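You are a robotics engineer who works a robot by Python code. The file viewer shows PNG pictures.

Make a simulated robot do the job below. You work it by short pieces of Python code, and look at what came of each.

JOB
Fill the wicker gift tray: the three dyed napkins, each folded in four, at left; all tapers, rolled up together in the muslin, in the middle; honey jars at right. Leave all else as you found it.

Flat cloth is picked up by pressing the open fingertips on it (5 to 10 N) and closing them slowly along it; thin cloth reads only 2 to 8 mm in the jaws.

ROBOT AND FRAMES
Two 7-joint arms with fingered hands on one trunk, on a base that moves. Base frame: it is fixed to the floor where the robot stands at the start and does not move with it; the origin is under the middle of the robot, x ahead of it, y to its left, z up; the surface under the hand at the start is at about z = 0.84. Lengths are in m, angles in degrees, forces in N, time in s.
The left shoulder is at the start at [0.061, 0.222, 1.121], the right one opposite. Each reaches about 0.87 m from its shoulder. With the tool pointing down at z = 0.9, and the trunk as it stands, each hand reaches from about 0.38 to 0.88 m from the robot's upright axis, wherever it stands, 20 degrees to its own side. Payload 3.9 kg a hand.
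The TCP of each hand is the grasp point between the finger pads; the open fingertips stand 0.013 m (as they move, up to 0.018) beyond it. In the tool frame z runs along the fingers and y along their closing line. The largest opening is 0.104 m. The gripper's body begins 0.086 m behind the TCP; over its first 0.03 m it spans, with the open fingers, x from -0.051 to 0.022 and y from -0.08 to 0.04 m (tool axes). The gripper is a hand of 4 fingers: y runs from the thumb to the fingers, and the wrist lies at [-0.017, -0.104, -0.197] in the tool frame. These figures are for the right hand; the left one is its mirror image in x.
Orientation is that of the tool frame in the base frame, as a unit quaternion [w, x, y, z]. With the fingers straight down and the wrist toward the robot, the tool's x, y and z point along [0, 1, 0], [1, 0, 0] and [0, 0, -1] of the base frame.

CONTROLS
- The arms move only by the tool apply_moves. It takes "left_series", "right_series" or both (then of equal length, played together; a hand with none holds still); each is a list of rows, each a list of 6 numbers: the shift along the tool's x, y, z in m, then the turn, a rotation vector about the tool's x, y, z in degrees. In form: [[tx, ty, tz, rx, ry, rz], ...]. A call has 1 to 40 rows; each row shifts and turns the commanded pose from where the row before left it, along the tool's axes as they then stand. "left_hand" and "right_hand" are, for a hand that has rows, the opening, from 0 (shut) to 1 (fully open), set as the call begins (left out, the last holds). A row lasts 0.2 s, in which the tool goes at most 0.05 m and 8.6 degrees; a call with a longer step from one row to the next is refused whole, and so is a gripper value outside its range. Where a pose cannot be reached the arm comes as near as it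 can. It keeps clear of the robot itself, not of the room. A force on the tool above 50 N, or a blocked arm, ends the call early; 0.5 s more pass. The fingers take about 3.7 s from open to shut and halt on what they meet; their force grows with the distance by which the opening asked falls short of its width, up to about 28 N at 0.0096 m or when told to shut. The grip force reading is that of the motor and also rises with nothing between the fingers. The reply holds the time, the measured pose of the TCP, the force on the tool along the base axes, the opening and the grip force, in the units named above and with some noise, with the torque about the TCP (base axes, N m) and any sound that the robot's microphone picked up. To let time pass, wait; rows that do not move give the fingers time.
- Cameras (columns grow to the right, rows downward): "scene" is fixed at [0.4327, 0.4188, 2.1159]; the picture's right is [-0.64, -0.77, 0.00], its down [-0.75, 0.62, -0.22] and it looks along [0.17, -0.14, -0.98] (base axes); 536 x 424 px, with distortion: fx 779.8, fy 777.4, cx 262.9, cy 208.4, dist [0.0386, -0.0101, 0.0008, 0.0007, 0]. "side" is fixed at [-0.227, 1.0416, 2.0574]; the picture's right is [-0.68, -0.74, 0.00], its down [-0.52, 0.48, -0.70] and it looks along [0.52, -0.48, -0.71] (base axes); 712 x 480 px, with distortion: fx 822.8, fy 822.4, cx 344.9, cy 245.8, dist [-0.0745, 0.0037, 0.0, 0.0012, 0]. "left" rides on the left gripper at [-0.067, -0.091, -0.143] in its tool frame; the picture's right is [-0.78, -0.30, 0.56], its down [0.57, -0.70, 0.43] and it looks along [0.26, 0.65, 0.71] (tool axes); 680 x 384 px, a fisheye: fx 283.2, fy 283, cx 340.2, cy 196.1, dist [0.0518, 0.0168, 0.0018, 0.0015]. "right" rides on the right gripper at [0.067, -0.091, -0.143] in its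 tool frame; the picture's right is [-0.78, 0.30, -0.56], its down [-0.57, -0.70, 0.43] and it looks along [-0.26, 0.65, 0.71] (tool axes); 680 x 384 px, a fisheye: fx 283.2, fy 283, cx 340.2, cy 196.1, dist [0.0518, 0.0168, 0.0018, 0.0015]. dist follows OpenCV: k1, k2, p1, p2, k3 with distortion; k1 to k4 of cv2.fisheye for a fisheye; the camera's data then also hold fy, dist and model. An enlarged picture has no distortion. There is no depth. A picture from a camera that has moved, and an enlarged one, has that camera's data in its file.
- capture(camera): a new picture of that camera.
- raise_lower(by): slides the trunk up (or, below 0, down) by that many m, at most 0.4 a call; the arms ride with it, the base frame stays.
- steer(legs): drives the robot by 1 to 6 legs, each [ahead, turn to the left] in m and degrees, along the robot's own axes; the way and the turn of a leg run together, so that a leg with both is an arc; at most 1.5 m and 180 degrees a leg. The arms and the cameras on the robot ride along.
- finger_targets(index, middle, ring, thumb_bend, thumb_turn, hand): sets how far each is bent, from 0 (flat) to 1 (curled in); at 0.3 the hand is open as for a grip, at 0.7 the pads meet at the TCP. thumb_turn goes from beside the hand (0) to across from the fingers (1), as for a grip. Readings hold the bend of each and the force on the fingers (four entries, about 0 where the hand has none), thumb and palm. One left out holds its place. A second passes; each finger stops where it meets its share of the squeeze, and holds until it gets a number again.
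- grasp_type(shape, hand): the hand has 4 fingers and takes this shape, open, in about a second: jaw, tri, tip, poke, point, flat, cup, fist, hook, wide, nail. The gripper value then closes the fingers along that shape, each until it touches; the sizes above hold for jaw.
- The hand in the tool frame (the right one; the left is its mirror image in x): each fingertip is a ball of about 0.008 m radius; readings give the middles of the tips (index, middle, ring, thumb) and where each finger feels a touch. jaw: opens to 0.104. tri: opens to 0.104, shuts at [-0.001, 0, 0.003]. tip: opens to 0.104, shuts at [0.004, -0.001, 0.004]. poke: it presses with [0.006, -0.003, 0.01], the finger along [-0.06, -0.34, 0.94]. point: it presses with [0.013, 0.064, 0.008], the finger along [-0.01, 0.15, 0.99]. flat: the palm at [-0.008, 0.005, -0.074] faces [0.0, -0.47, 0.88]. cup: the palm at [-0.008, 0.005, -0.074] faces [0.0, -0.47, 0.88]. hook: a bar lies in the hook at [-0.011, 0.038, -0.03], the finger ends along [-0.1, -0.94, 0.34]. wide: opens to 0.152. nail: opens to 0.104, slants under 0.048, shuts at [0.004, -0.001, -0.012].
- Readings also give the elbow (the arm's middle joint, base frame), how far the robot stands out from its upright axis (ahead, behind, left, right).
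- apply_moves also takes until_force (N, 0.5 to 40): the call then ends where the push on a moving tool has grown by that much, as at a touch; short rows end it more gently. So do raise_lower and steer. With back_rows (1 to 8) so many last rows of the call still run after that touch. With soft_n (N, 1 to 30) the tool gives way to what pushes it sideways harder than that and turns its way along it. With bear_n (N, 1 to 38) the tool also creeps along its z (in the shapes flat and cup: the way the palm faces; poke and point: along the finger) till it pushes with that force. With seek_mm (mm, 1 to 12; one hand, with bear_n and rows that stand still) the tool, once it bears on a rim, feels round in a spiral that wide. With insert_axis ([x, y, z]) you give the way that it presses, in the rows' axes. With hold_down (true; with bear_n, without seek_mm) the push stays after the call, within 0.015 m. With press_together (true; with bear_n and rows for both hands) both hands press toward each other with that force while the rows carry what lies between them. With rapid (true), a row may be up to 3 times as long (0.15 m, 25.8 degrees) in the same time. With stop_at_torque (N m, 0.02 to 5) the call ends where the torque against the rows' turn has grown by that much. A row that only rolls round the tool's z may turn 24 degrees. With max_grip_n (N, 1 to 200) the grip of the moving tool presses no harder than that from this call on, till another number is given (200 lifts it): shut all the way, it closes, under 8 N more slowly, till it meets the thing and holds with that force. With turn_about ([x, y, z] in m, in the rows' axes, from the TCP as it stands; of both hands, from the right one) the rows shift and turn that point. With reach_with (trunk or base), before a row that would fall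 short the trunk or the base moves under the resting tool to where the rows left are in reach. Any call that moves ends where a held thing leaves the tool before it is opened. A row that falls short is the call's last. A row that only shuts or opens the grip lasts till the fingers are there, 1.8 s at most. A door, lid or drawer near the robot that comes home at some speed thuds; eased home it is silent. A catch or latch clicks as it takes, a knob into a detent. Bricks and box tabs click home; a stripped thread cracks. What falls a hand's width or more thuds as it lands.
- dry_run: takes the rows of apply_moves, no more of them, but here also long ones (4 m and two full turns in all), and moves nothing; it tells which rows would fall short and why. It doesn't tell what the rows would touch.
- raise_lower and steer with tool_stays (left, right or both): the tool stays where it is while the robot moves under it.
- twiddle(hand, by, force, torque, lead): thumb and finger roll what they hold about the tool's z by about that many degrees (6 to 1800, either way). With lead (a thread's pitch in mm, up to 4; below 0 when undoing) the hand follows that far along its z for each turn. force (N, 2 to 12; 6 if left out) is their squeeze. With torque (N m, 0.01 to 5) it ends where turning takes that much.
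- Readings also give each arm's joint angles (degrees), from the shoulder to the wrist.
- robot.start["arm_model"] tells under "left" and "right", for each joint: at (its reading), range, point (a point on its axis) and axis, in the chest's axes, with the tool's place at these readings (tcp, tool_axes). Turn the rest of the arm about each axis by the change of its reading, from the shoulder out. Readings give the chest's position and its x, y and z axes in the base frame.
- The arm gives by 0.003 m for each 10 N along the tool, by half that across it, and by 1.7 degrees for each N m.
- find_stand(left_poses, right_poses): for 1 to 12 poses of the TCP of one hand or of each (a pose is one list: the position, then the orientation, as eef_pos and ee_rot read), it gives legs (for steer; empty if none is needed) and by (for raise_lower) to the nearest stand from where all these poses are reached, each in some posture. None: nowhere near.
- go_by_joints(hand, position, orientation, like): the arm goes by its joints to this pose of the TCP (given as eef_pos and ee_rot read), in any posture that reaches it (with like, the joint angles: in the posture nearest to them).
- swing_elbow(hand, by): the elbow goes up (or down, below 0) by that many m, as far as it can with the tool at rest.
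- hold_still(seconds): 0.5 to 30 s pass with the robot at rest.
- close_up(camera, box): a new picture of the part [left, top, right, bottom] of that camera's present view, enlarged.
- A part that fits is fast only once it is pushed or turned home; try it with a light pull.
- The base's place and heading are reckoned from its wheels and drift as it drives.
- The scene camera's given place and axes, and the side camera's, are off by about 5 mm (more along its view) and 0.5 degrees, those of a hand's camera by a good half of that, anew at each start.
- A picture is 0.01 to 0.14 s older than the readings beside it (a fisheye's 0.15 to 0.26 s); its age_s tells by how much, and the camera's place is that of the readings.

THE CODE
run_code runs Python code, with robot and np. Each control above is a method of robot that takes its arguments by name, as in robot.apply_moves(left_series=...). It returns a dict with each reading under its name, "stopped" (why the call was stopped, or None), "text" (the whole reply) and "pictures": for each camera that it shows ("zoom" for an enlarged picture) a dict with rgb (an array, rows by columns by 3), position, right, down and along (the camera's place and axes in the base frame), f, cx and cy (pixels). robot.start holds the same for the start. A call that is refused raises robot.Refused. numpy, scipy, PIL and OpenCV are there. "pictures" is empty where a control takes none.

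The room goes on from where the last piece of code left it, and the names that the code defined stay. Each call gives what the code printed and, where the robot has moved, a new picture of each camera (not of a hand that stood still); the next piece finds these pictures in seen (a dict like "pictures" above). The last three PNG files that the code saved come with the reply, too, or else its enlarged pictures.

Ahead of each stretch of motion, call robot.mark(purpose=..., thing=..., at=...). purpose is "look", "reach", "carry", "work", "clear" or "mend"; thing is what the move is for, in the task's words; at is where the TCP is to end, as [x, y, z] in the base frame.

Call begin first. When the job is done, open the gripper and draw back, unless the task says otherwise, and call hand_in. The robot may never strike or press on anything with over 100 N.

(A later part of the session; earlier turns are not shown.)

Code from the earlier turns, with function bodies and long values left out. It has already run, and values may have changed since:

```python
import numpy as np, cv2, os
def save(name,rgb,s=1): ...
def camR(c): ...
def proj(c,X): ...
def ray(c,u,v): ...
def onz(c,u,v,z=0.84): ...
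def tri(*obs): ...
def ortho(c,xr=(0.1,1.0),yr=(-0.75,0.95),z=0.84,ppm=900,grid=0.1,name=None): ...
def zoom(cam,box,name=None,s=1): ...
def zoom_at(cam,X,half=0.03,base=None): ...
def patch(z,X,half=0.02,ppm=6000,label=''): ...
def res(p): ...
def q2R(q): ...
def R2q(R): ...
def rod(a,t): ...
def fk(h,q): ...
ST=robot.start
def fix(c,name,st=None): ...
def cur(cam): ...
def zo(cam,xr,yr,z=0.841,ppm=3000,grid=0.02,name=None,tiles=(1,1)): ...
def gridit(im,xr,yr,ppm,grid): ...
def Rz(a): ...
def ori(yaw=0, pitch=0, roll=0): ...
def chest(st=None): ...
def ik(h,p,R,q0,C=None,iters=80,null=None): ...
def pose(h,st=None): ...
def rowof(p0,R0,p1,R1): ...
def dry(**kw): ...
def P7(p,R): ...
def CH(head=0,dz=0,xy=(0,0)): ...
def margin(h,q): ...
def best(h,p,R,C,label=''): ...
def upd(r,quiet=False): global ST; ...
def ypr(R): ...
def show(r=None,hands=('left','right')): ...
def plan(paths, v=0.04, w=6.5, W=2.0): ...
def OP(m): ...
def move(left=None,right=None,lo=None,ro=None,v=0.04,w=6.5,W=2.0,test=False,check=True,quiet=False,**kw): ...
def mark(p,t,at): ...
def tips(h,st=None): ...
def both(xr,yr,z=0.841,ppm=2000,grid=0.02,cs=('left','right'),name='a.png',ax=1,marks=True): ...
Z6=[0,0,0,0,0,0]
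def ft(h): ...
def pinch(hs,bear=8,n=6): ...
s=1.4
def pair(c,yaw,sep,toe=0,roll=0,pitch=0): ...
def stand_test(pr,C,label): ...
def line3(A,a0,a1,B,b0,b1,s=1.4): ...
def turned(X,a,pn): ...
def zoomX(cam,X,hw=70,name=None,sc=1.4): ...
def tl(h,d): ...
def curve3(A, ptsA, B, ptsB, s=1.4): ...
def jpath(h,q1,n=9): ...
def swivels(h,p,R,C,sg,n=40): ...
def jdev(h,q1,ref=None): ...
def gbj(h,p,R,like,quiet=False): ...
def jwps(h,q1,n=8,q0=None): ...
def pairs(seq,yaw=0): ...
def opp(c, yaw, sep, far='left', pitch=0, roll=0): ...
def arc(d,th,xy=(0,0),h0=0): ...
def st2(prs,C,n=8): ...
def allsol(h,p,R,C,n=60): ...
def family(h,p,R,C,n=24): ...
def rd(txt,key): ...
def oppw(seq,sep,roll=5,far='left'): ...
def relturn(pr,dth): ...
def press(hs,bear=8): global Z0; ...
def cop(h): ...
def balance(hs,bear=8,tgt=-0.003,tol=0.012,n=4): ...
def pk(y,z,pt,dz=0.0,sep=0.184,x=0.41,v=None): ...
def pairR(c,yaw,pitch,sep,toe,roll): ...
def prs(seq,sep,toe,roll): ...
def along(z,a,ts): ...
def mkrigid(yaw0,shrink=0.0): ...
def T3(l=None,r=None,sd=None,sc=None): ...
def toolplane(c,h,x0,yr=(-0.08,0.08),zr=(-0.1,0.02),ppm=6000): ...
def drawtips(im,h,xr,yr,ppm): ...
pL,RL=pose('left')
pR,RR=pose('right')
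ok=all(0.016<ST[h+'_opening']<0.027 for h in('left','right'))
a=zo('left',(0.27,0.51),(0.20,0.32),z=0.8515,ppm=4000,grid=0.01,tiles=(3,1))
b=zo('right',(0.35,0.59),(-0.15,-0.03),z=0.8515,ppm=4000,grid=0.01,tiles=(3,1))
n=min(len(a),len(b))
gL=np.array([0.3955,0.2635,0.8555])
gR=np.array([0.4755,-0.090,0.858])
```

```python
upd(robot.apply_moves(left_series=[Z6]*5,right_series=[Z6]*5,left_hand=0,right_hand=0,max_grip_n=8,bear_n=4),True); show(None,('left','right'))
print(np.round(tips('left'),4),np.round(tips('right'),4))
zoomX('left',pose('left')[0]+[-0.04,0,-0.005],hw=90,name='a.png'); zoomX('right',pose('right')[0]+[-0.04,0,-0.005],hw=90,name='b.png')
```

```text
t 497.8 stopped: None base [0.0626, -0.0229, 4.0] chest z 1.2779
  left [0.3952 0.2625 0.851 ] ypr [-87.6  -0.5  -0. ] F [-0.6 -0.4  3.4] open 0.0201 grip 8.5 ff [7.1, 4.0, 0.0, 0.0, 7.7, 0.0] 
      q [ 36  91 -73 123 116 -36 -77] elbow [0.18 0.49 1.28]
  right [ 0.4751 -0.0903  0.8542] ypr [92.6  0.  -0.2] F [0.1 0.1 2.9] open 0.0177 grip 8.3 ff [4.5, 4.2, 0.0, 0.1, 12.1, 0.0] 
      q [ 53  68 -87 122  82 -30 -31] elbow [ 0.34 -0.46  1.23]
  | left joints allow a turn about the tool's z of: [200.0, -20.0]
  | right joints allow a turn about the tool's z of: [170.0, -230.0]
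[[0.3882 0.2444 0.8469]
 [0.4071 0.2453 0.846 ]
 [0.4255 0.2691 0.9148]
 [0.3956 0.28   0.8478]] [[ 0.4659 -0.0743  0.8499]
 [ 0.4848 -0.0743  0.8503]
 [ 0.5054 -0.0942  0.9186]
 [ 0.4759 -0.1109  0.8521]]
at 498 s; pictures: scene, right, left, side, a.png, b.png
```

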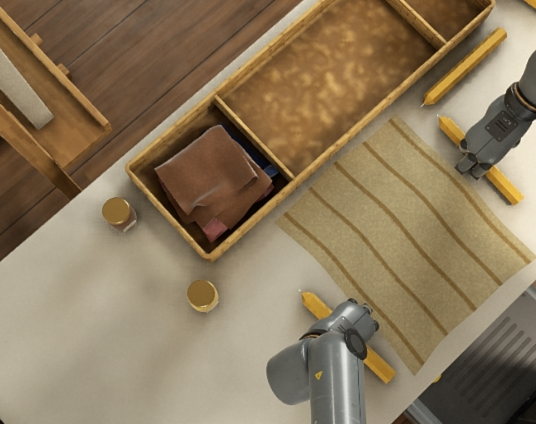

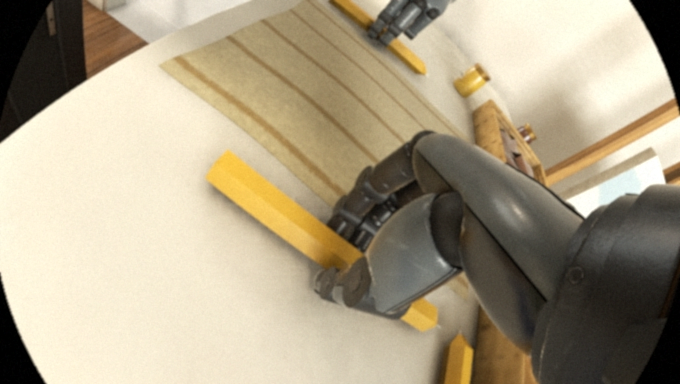

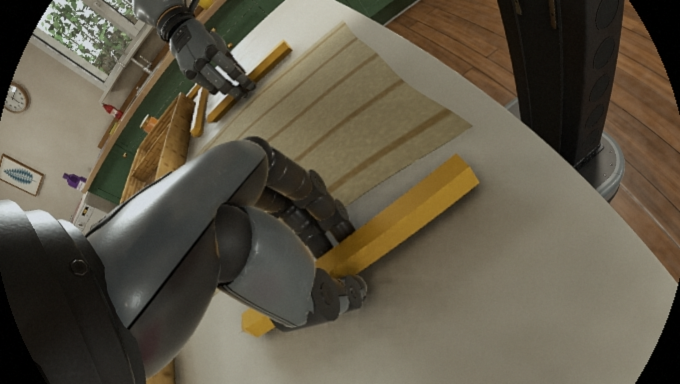

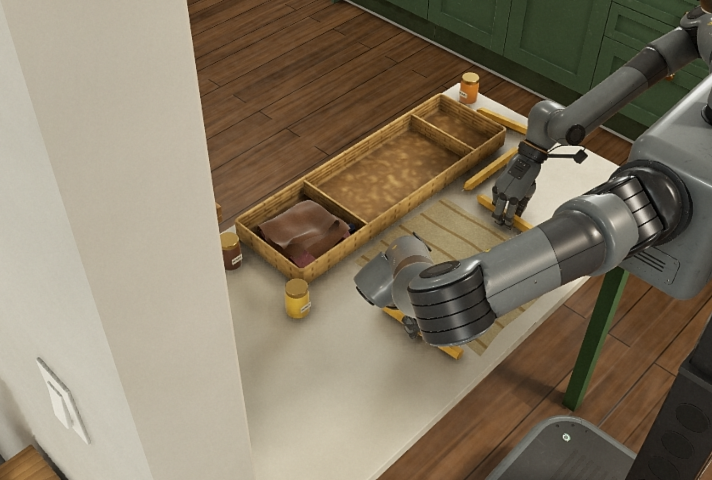

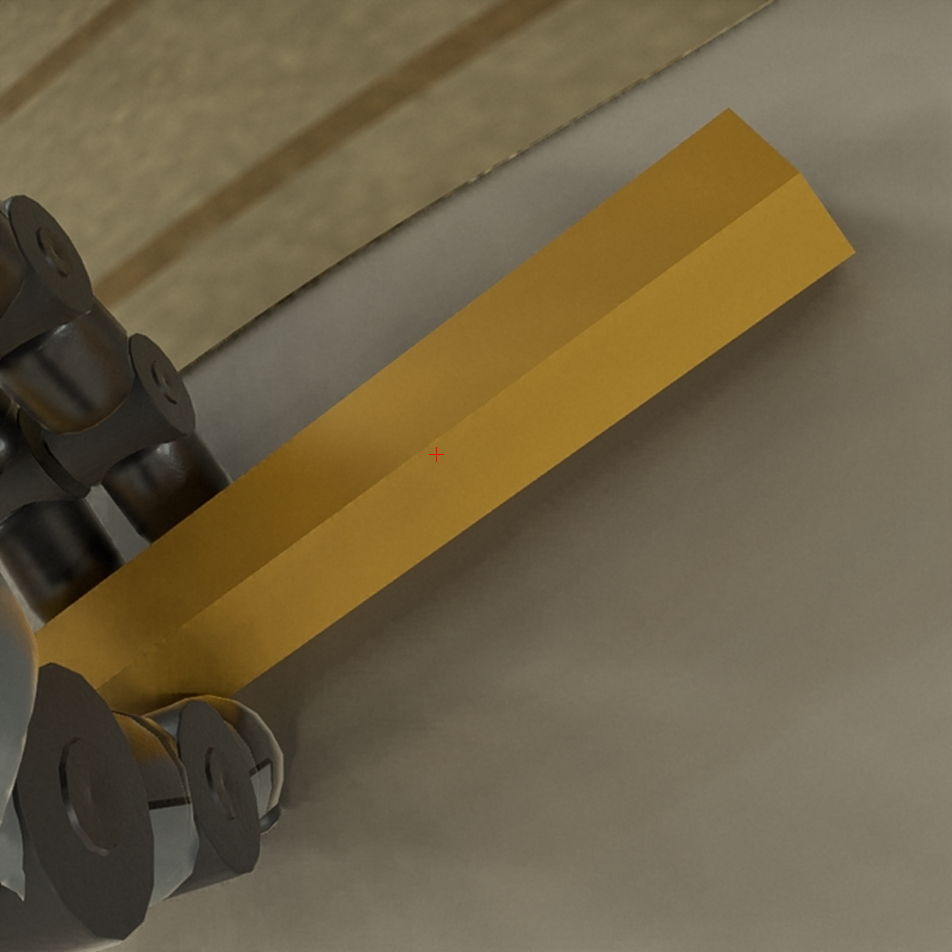

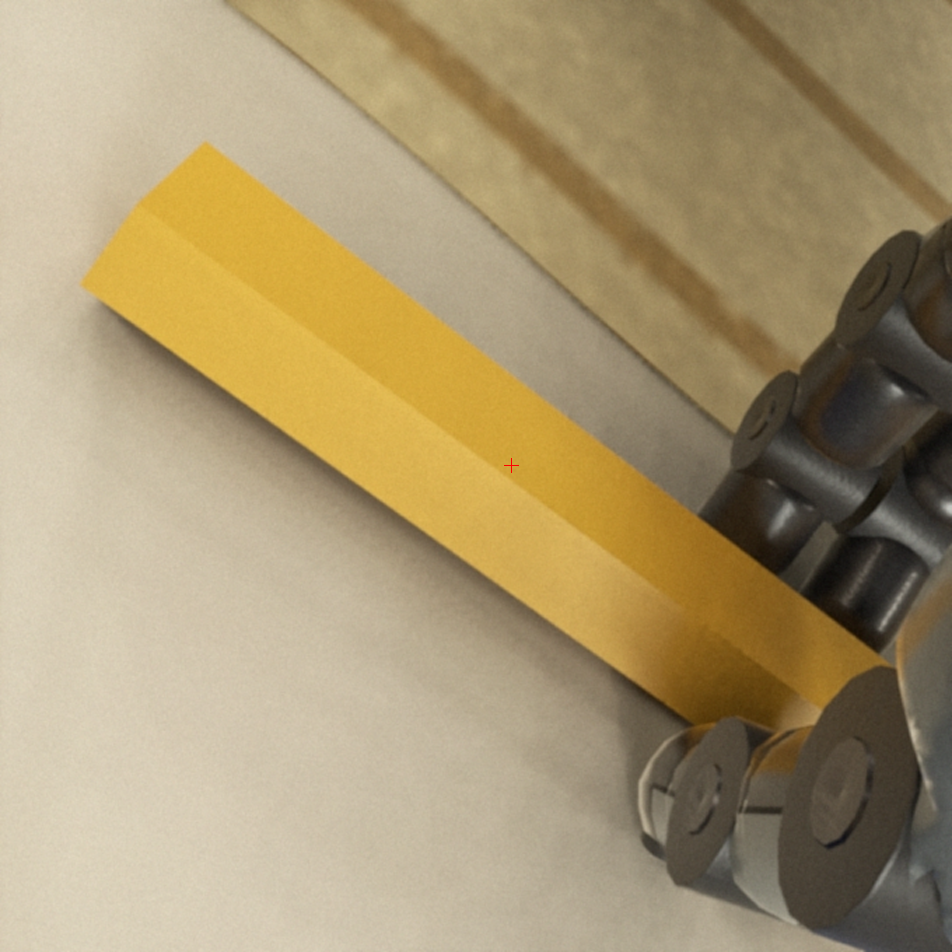

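```python
pL,RL=pose('left'); pR,RR=pose('right'); GL0=(pL.copy(),RL.copy()); GR0=(pR.copy(),RR.copy())
mark('carry','tapers',pR+[0,0,0.035])
move(left=[(pL+[0,0,0.035],RL)],right=[(pR+[0,0,0.035],RR)],v=0.008)
zoomX('left',pose('left')[0]+[-0.04,0,-0.005],hw=90,name='a.png'); zoomX('right',pose('right')[0]+[-0.04,0,-0.005],hw=90,name='b.png')
```

```text
t 499.4 stopped: None base [0.0626, -0.0229, 4.0] chest z 1.2779
  left [0.3947 0.2628 0.8841] ypr [-87.7  -0.3   0.1] F [-0.2  0.2 -0.9] open 0.0201 grip 7.6 ff [3.1, 4.0, 0.0, 0.0, 7.4, 0.0] 
      q [ 37  96 -70 128 118 -38 -76] elbow [0.17 0.49 1.31]
  right [ 0.4749 -0.0898  0.8883] ypr [92.6 -0.1 -0.1] F [-0.1  0.6 -0.5] open 0.0174 grip 7.7 ff [4.0, 4.7, 0.1, 0.1, 9.1, 0.0] 
      q [ 55  71 -84 126  84 -33 -30] elbow [ 0.34 -0.46  1.25]
  | left joints allow a turn about the tool's z of: [170.0, -20.0]
  | right joints allow a turn about the tool's z of: [160.0, -190.0]
at 499 s; pictures: scene, right, left, side, a.png, b.png
```

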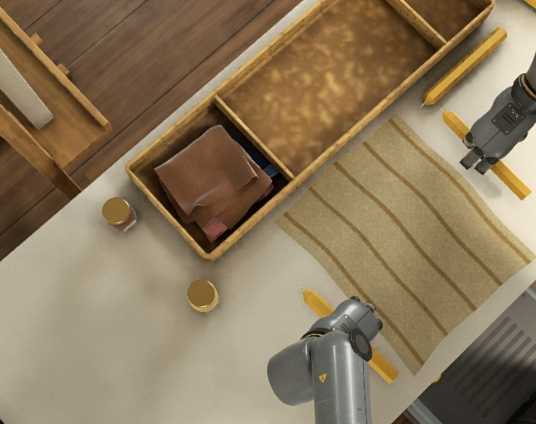

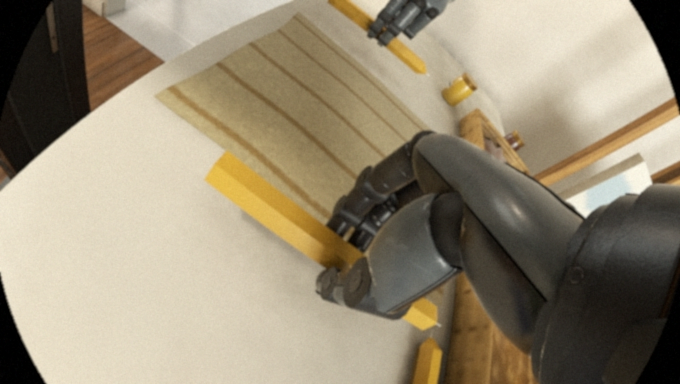

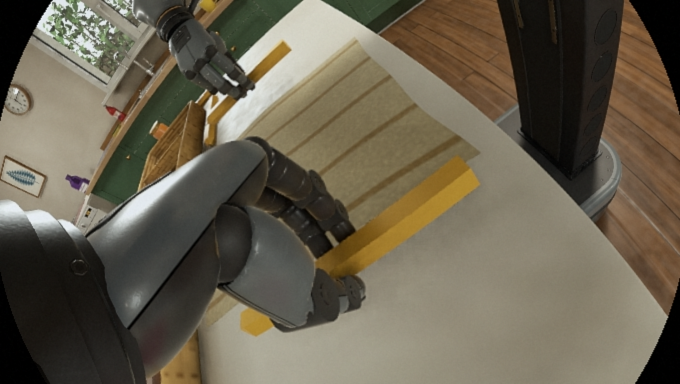

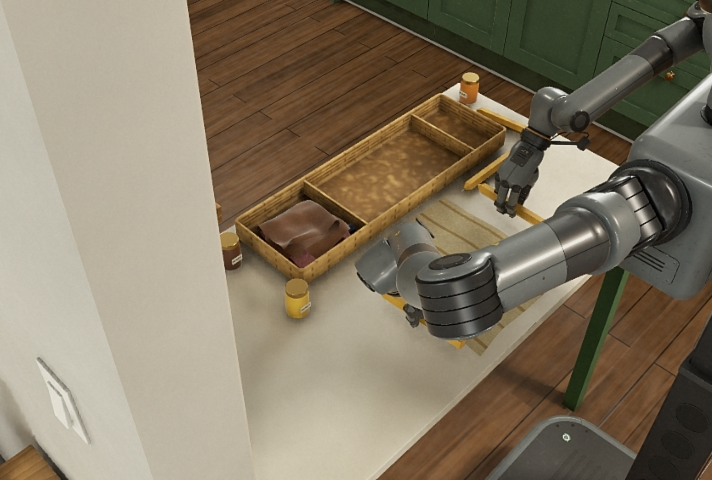

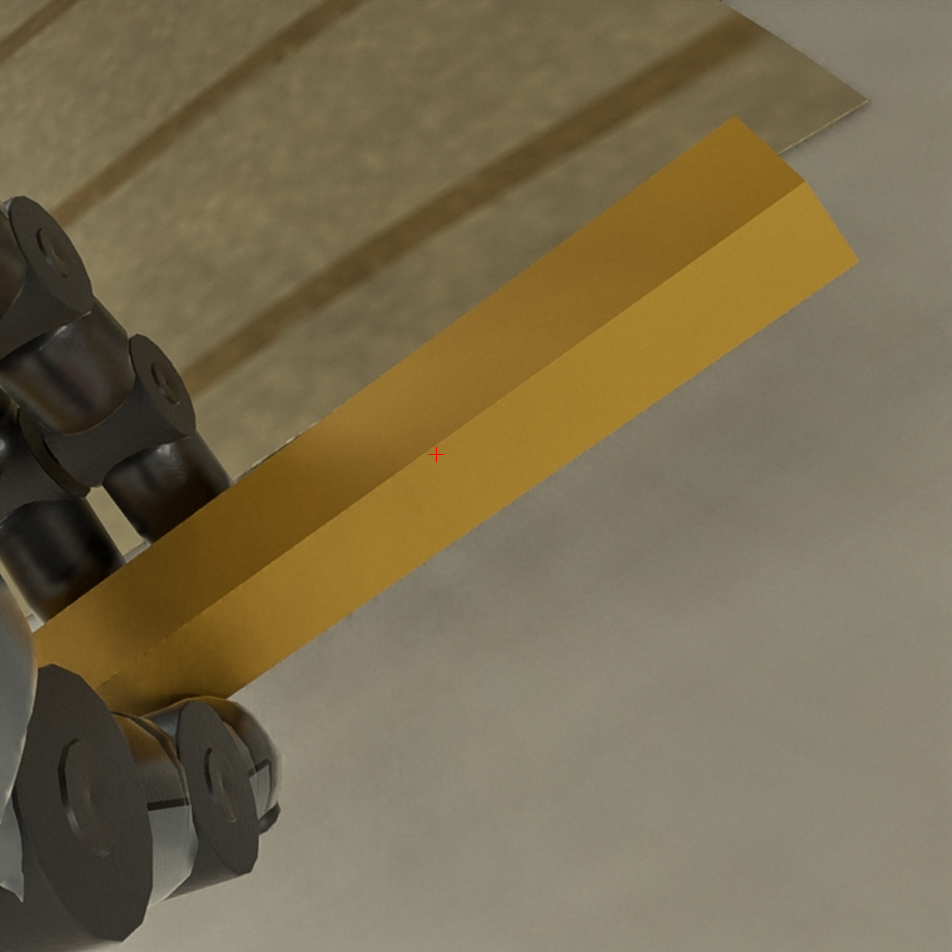

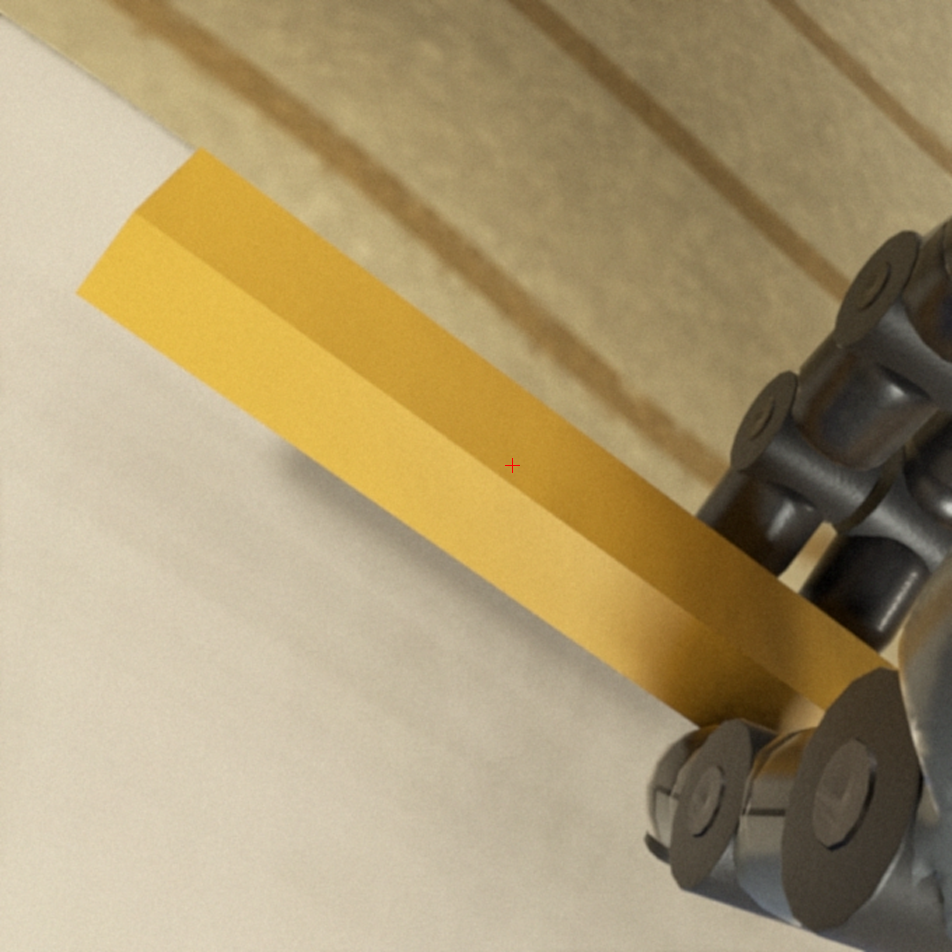

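```python
from scipy.optimize import least_squares
zl=zoomX('left',pose('left')[0]+[-0.04,0,-0.005],hw=90); zr=zoomX('right',pose('right')[0]+[-0.04,0,-0.005],hw=90)
def fit_tool(z,h,px,lines,sg):
    p,R=pose(h)
    def model(v,x):
        xe,yc,zc,Rr_,yaw,tilt=v
        out=[]
        for a in (60,120,180):
            out.append(p+R@np.array([x*sg,yc+(x-xe)*yaw+Rr_*np.cos(np.radians(a)),zc+(x-xe)*tilt-Rr_*np.sin(np.radians(a))]))
        return np.array(out)
    def res(v):
        uv=proj(z,model(v,v[0]))*s; r=list((uv-np.array(px)).ravel())
        uv2=proj(z,model(v,0.0))*s
        for i,q in lines:
            d=uv2[i]-uv[i]; d/=np.linalg.norm(d); e=np.array(q)-uv[i]; r.append(d[0]*e[1]-d[1]*e[0])
        r.append((v[0]-0.092)*2000); r.append((v[2]+v[3]*0.866-0.0125)*4000); r.append(v[5]*500)
        return r
    o=least_squares(res,[0.092,0,0.002,0.012,0,0]); print(h,np.round(o.x,4),np.round(o.fun,1))
    return o.x
fL=fit_tool(zl,'left',[(736,116),(805,181),(859,261)],[(0,(233,482)),(1,(175,632)),(2,(232,697))],-1)
fR=fit_tool(zr,'right',[(201,148),(135,211),(77,292)],[(0,(697,515)),(1,(690,613)),(2,(700,727))],1)
zo('scene',(0.27,0.64),(-0.08,0.26),z=0.841,ppm=2400,grid=0.02,name='a.png',tiles=(2,2))
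```

```text
left [ 0.0916 -0.      0.0019  0.0122  0.0454  0.0006] [ 2.  -3.3 -1.  -0.3 -1.1  3.   2.8 -1.4 -0.7 -0.9  0.1  0.3]
right [ 0.0916 -0.0007  0.002   0.0121  0.0438  0.0002] [-2.5 -3.4 -0.7  0.6  3.2  2.5 -0.9  0.3  0.4 -0.7  0.1  0.1]
at 499 s; pictures: a.png
```

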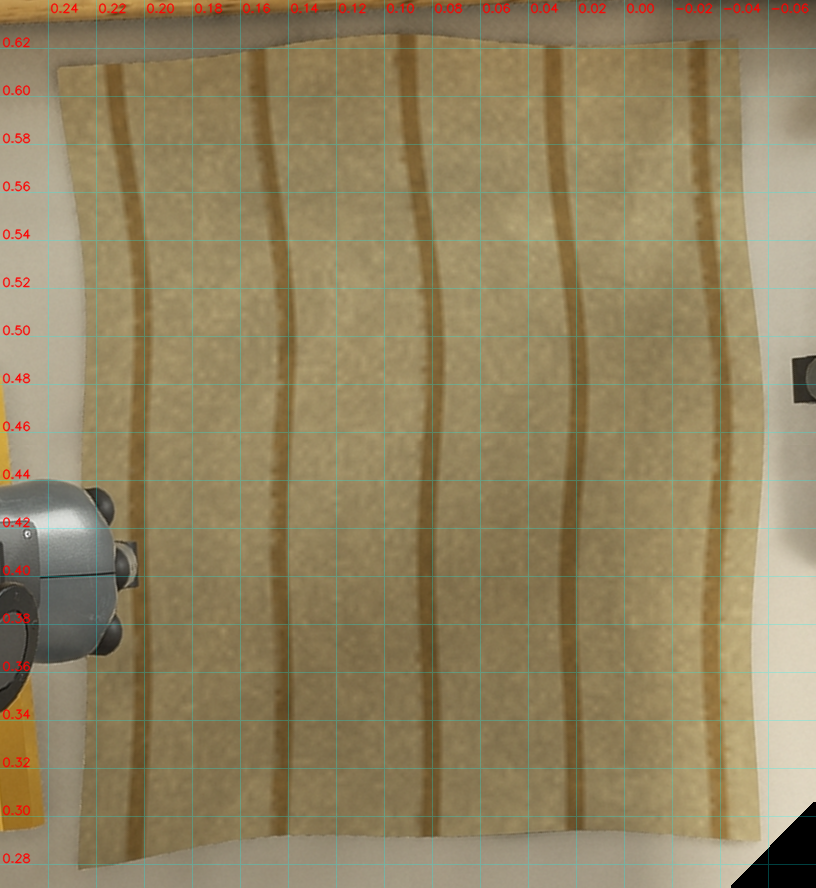

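```python
AX=2.0
def taper_pose(h,c,pitch=0,off=-0.0045,dy=2.55):
    # TCP pose that puts the held taper's centre at c, along the bundle's axis
    R=ori(AX+(dy if h=='right' else -dy),pitch)
    return np.array(c)-R@np.array([0,off,0.002]),R
pB,RB=taper_pose('left',(0.408,0.083,0.8515)); print(pB)
L=[((0.40,0.20,0.89),ori(-50,0)),(pB+[0,0,0.028],RB),(pB+[0,0,0.005],RB,0.02)]
if move(left=L,test=True):
    mark('carry','taper',pB)
    move(left=L,v=0.03,quiet=True)
    move(left=[(pB+[0,0,-0.004],RB)],v=0.003,until_force=1.5,check=False)
    zo('left',(0.34,0.50),(-0.07,0.12),z=0.853,ppm=4000,grid=0.01,name='a.png')
```

```text
[0.4125 0.083  0.8535]
17 rows; every row is in reach
t 504.5 stopped: stopped in row 4 (left hand): the force on the tool changed by as much as was asked; the commanded pose now lies on the row's line, as far along as the tool got base [0.0626, -0.0229, 4.0] chest z 1.2794
  left [0.4133 0.0835 0.8555] ypr [-0.6  0.2  0.3] F [-0.3  0.7  0.5] open 0.0201 grip 8.3 ff [3.1, 3.9, 0.1, 0.0, 7.5, 0.0] 
      q [  3  46 -66 130 -16 -75  73] elbow [0.13 0.39 1.06]
  | left joints allow a turn about the tool's z of: [330.0, -80.0]
  | stopped in row 4 (left hand): the force on the tool changed by as much as was asked; the commanded pose now lies on the row's line, as far along as the tool got
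at 505 s; pictures: scene, left, side, a.png
```

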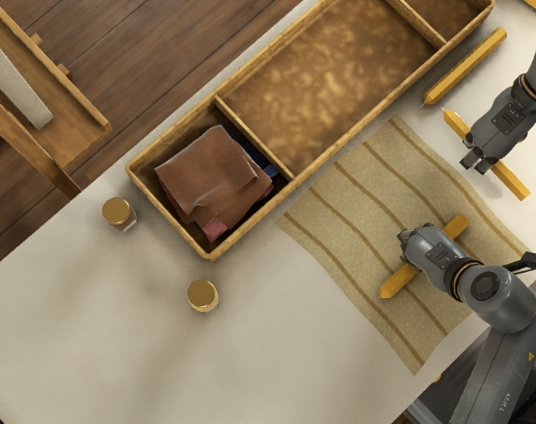

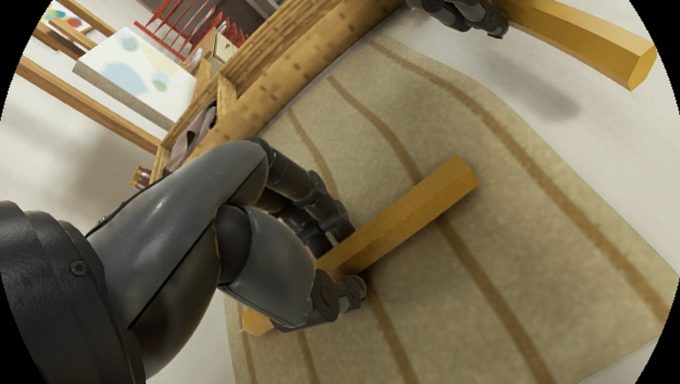

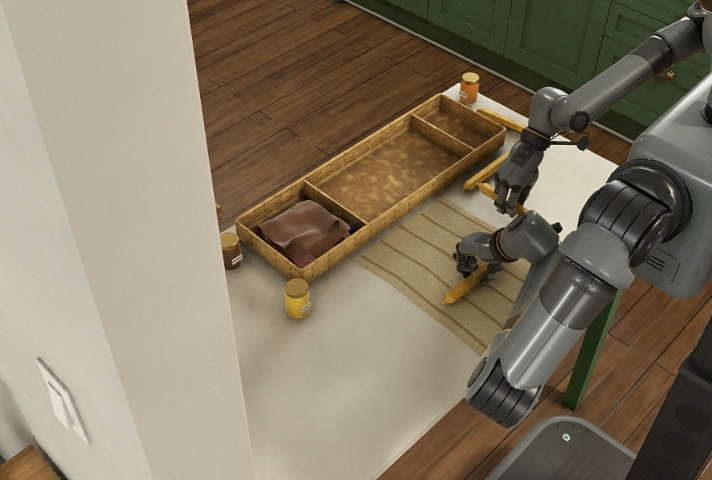

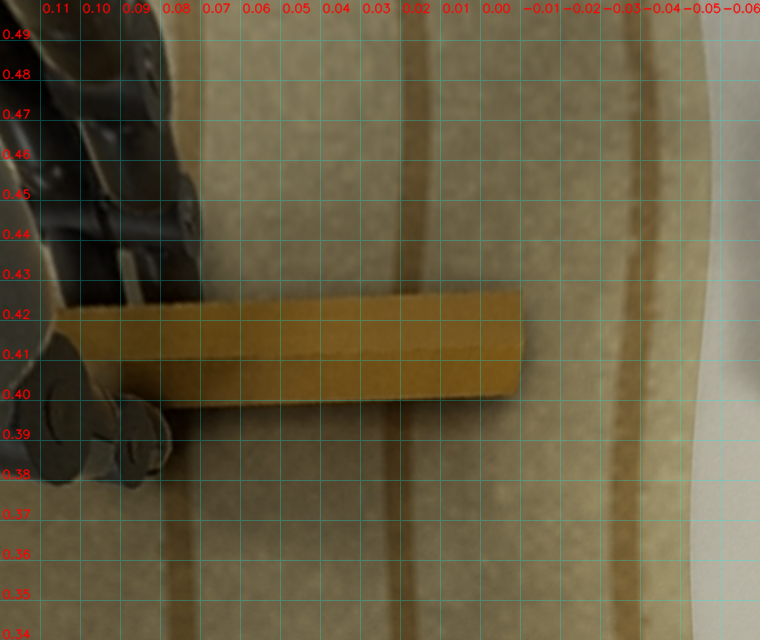

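```python
pL,RL=pose('left')
mark('clear','taper',(0.34,0.30,0.93))
upd(robot.apply_moves(left_series=[Z6]*2,left_hand=OP(0.033)),True)
move(left=[(pL+[0,0,0.035],RL)],v=0.015,quiet=True)
pA,RA=taper_pose('right',(0.449,0.0865,0.8605),pitch=15); print(pA)
L=[((0.38,0.21,0.92),ori(-45,0)),((0.34,0.30,0.93),ori(-87,0)),(None,None)]
Rr=[((0.47,-0.03,0.90),ori(55,4)),(pA+[0.002,-0.01,0.03],RA),(pA+[0.002,0,0.014],RA,0.02)]
if move(left=L,right=Rr,test=True):
    mark('carry','taper',pA)
    move(left=L,right=Rr,v=0.03)
    zo('right',(0.37,0.50),(0.03,0.22),z=0.8535,ppm=4500,grid=0.01,name='a.png')
    zoomX('left',[0.43,0.17,0.855],hw=50,name='b.png')
```

```text
[0.4538 0.0869 0.8613]
18 rows; left hand would fall short: row 10, 11, 12, 13, 14, 15, 16 (row 10: joint 3, 4 at its end (1 is at the shoulder); short by 0.005 m and 2.0 degrees; another posture of the arm reaches the last pose; with reach_with the robot looks for a place from which the rows are in reach)
at 507 s; pictures: scene, left, side
```

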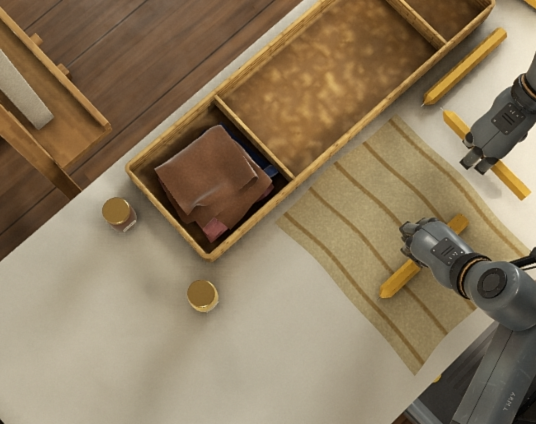

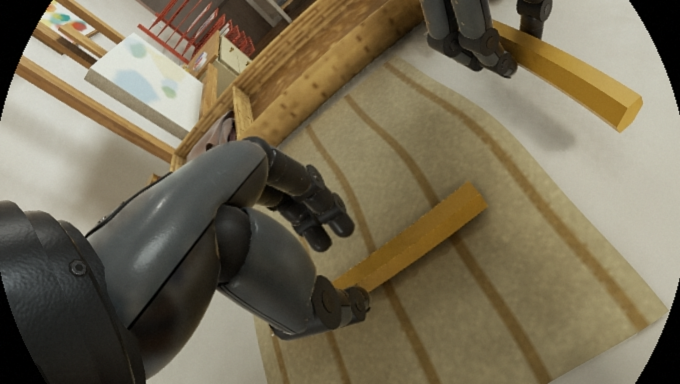

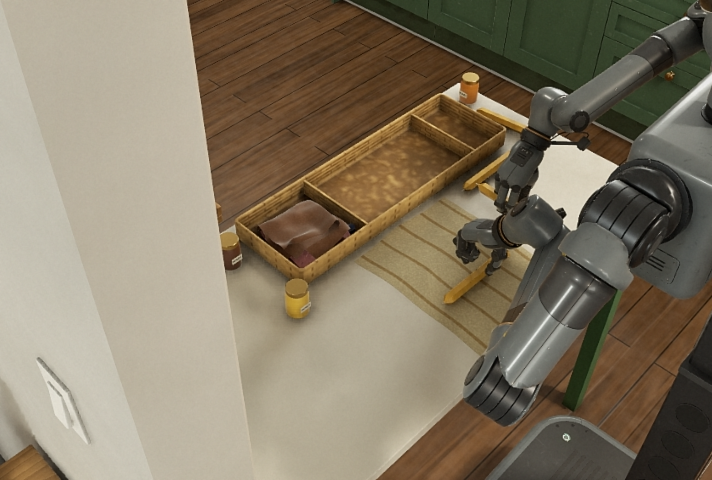

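```python
L=[((0.43,0.21,0.905),ori(-45,3)),((0.42,0.30,0.905),ori(-87,0)),(None,None)]
if move(left=L,right=Rr,test=True):
    mark('carry','taper',pA)
    move(left=L,right=Rr,v=0.03)
    zo('right',(0.37,0.50),(0.03,0.22),z=0.8535,ppm=4500,grid=0.01,name='a.png')
    zoomX('left',[0.43,0.17,0.855],hw=50,name='b.png')
```

```text
18 rows; every row is in reach
t 511.1 stopped: None base [0.0626, -0.0229, 4.0] chest z 1.2788
  left [0.4194 0.3006 0.905 ] ypr [-87.1  -0.1  -0. ] F [-0.1  0.  -0.3] open 0.0345 grip 0.1 ff [0.0, 0.0, 0.0, 0.0, 0.0, 0.1] 
      q [ 28  96 -56 121 124 -46 -80] elbow [0.16 0.49 1.3 ]
  right [0.4558 0.087  0.8752] ypr [ 4.7 14.8 -0.2] F [-0.4  0.5 -1. ] open 0.0159 grip 8.0 ff [4.1, 4.3, 0.0, 0.0, 8.6, 0.1] 
      q [ 39  20 -76 109  20 -93  87] elbow [ 0.35 -0.28  1.07]
  | left joints allow a turn about the tool's z of: [150.0, -30.0]
  | right joints allow a turn about the tool's z of: [80.0, -250.0]
at 511 s; pictures: scene, right, left, side, a.png, b.png
```

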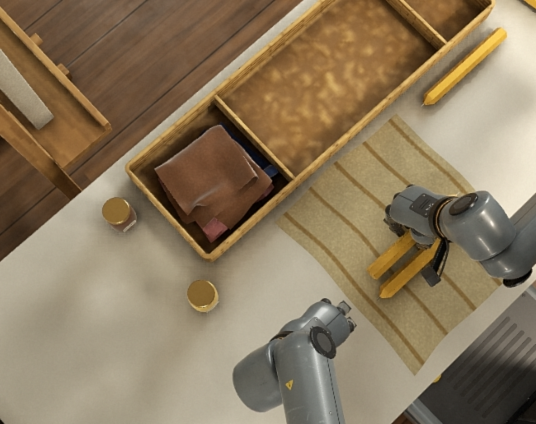

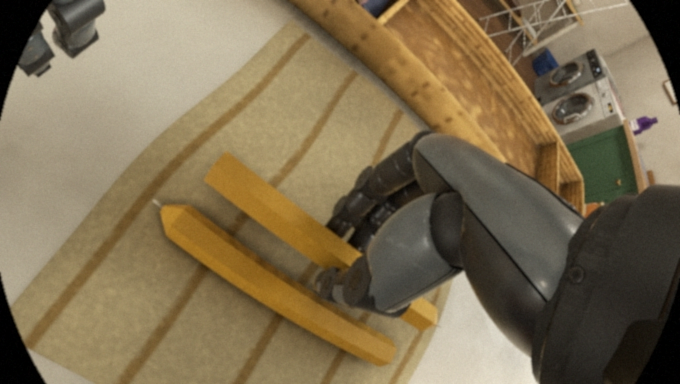

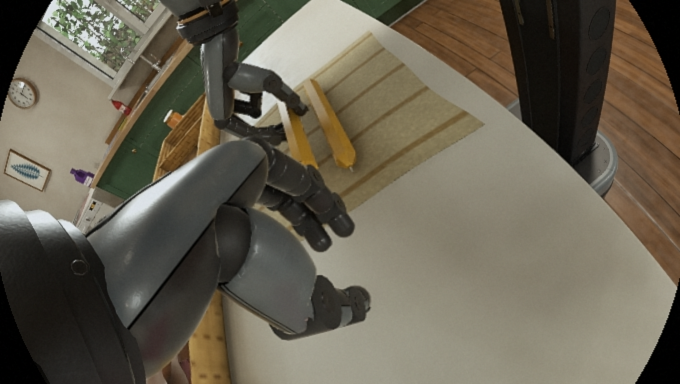

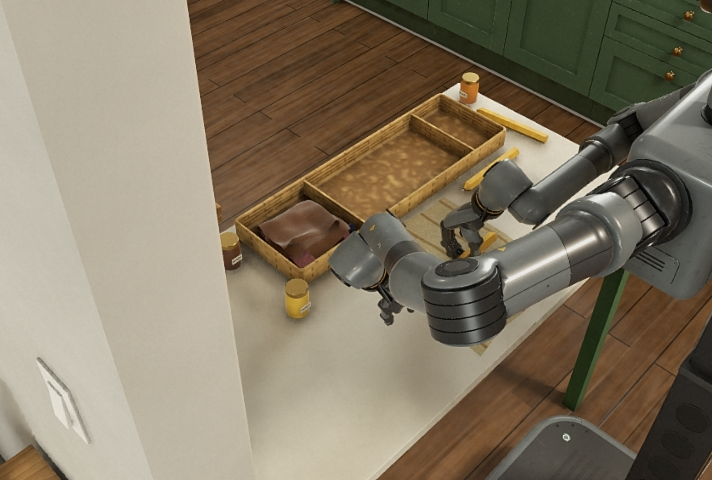

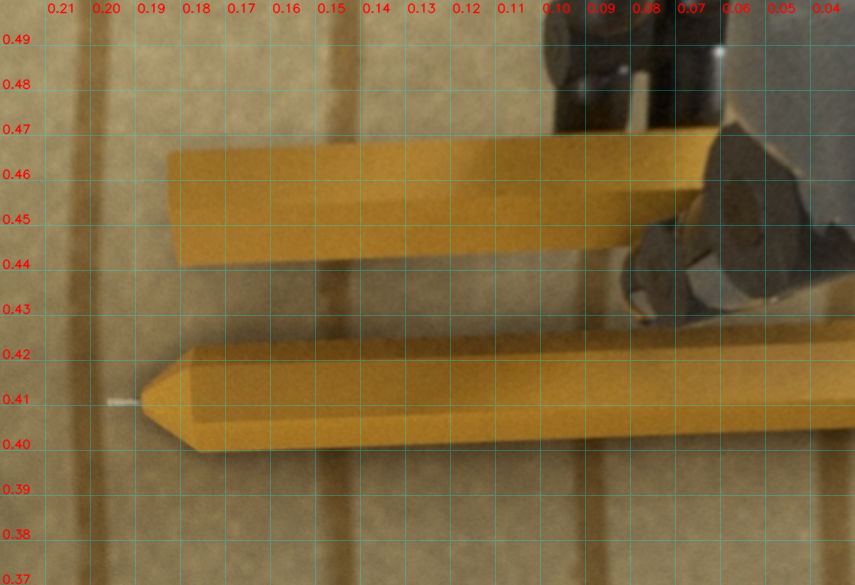

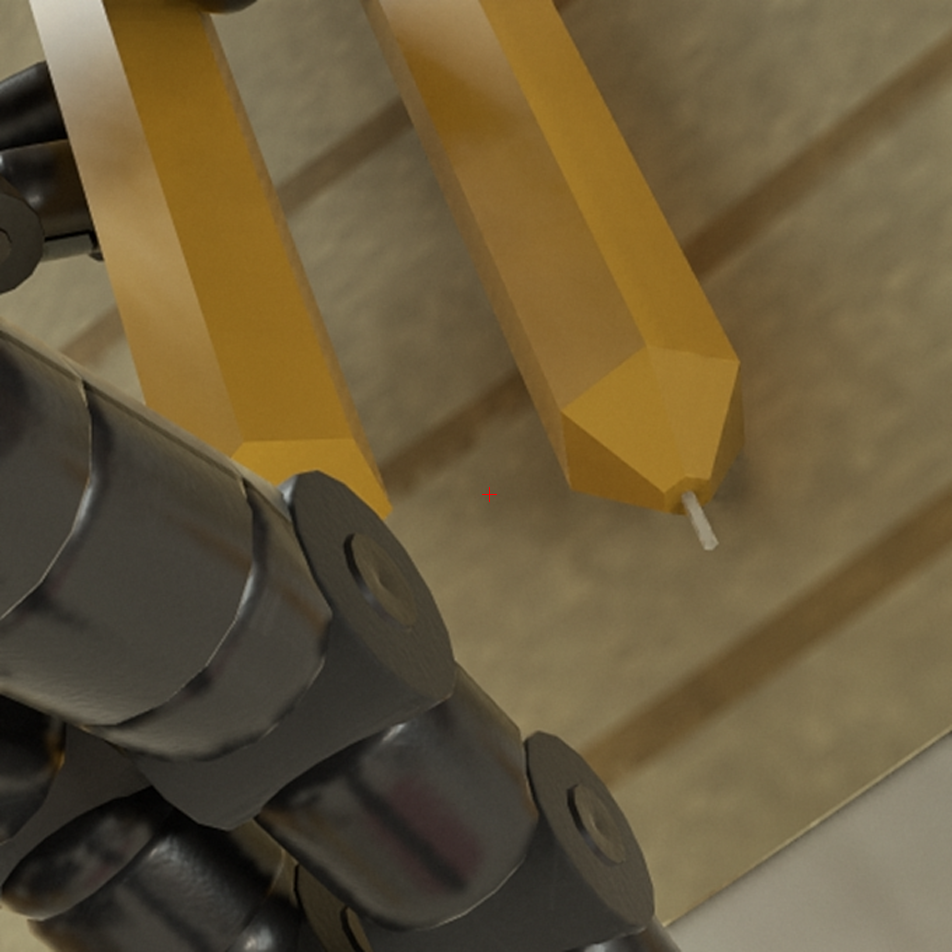

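```python
p,R=pose('right'); q=np.array([p[0]+0.004,p[1]+0.001,0.866])
move(right=[(q,R)],v=0.008,quiet=True,check=False)
move(right=[(q+[0,0,-0.012],R)],v=0.003,until_force=1.5,check=False)
pA_t=pose('right')[0].copy()
mark('clear','taper',pA_t+[0,0,0.04])
upd(robot.apply_moves(right_series=[[0,0.001,-0.001,0,0,0],Z6,Z6],right_hand=OP(0.027)),True)
p,R=pose('right')
move(right=[(p+[0.001,0,0.015],R,0.008),(p+[0.005,0,0.04],R,0.02)])
zo('right',(0.37,0.50),(-0.03,0.22),z=0.8535,ppm=4000,grid=0.01,name='a.png')
zo('scene',(0.56,0.69),(-0.31,-0.07),z=0.8515,ppm=4000,grid=0.01,name='b.png',tiles=(1,2))
```

```text
t 514.1 stopped: stopped in row 7 (right hand): the force on the tool changed by as much as was asked; the commanded pose now lies on the row's line, as far along as the tool got base [0.0626, -0.0229, 4.0] chest z 1.2788
  right [0.4605 0.0882 0.8578] ypr [ 4.3 14.7 -0.2] F [0.1 0.5 0.5] open 0.0159 grip 8.5 ff [4.0, 3.9, 0.0, 0.0, 8.5, 0.0] 
      q [ 38  20 -77 106  19 -91  87] elbow [ 0.35 -0.27  1.07]
  | right joints allow a turn about the tool's z of: [40.0, -240.0]
  | stopped in row 7 (right hand): the force on the tool changed by as much as was asked; the commanded pose now lies on the row's line, as far along as the tool got
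t 516.6 stopped: None base [0.0626, -0.0229, 4.0] chest z 1.2788
  right [0.4668 0.0886 0.8984] ypr [ 4.3 14.7 -0.2] F [-0.2  0.6 -0.3] open 0.027 grip 0.0 ff [0.0, 0.0, 0.0, 0.0, 0.1, 0.0] 
      q [ 40  20 -73 110  21 -96  86] elbow [ 0.35 -0.27  1.07]
  | right joints allow a turn about the tool's z of: [30.0, -250.0]
at 517 s; pictures: scene, right, side, a.png, b.png
```

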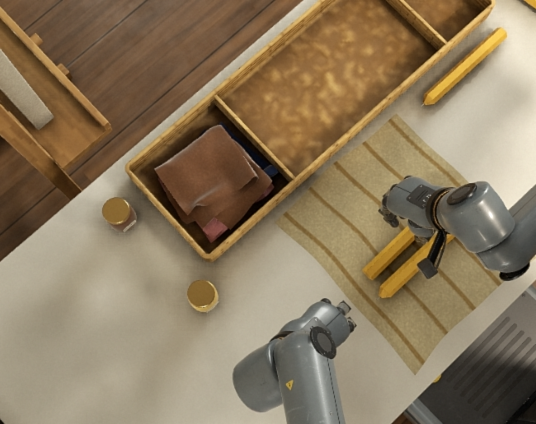

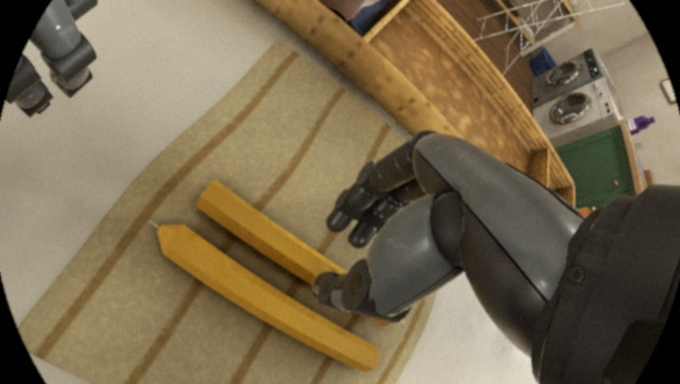

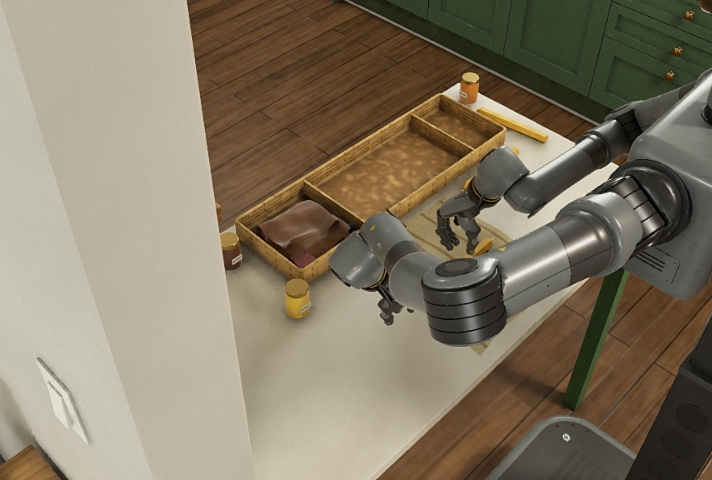

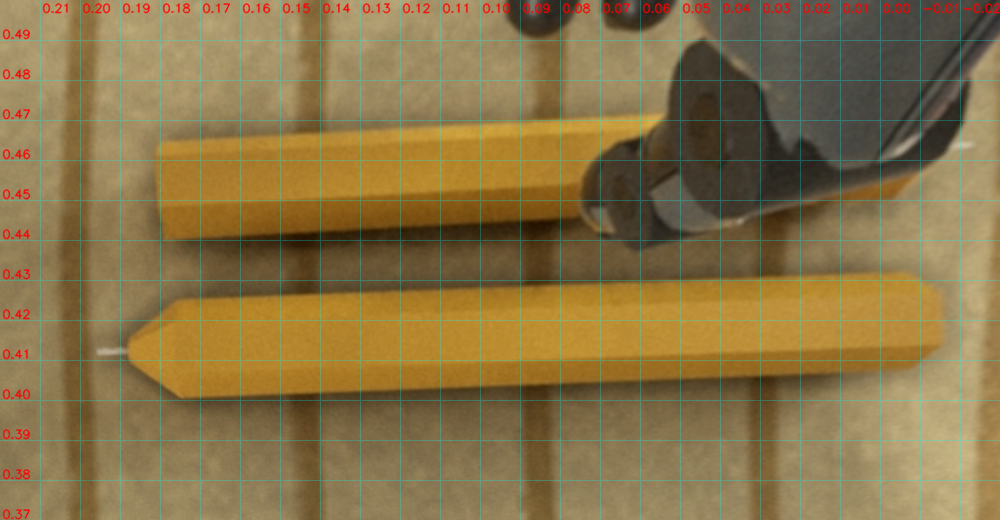

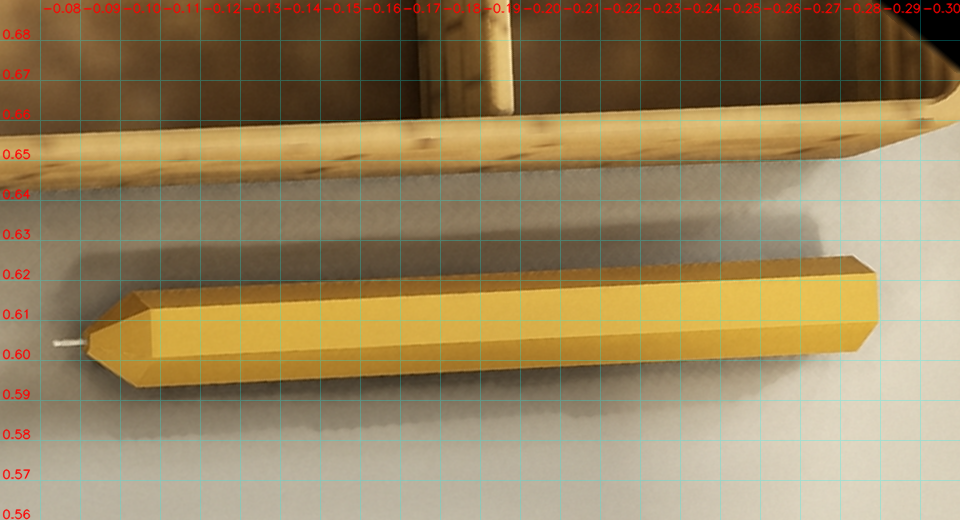

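```python
p,R=pose('right'); z=zoomX('left',p+R@np.array([0,0,-0.035]),hw=60)
save('a.png',toolplane(z,'right',0.012)); print(ST['right_fingertips'])
```

```text
[[0.009, 0.022, 0.0044], [-0.0113, 0.0209, 0.0045], [-0.0299, -0.0073, -0.0542], [-0.0001, -0.0229, 0.003]]
at 517 s; pictures: a.png
```

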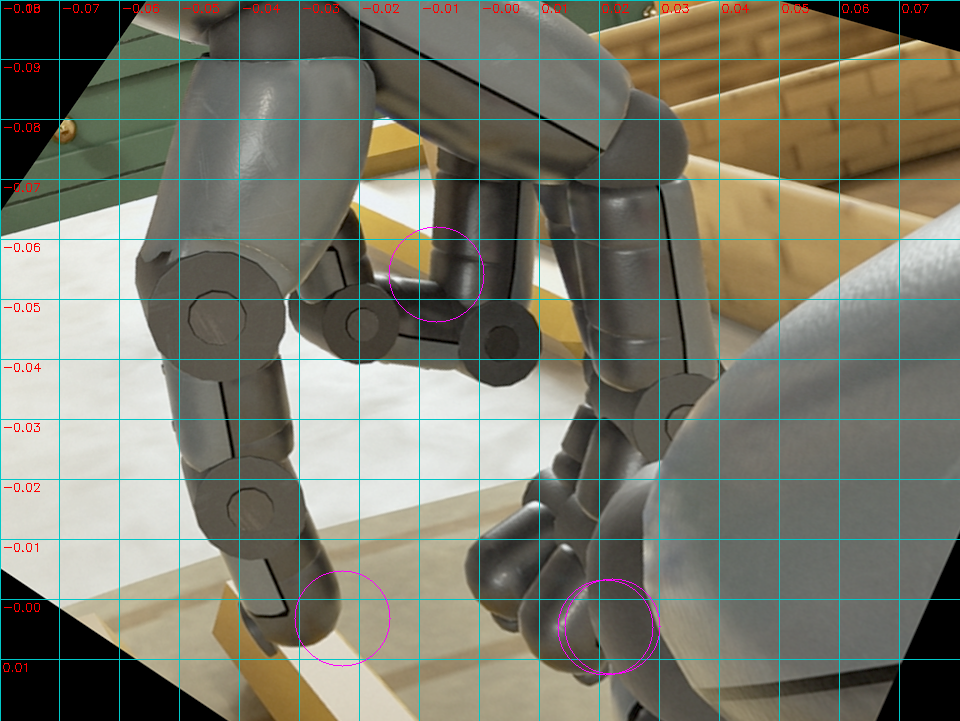

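```python
h3=np.array([0.596,-0.192,0.895])
Rr=[((0.52,-0.04,0.915),ori(4,0)),(h3,ori(4.5,-15))]
mark('reach','third taper',h3)
move(right=Rr,ro=0.036,v=0.035)
im=zo('right',(0.56,0.68),(-0.30,-0.07),z=0.8525,ppm=4000,grid=0.01,tiles=(1,2)); drawtips(im,'right',(0.56,0.68),(-0.30,-0.07),4000); save('a.png',im)
zo('right',(0.56,0.68),(-0.30,-0.07),z=0.889,ppm=4000,grid=0.01,tiles=(1,2),name='b.png')
```

```text
t 519.3 stopped: None base [0.0626, -0.0229, 4.0] chest z 1.2779
  right [ 0.5955 -0.1924  0.8945] ypr [  4.6 -14.6  -0. ] F [-0.3  0.5  0.4] open 0.0366 grip 0.0 ff [0.0, 0.0, 0.1, 0.1, 0.0, 0.1] 
      q [ 20  68 -64 120 -10 -52  91] elbow [ 0.25 -0.49  1.16]
  | right joints allow a turn about the tool's z of: [90.0, -350.0]
at 519 s; pictures: scene, right, side, a.png, b.png
```

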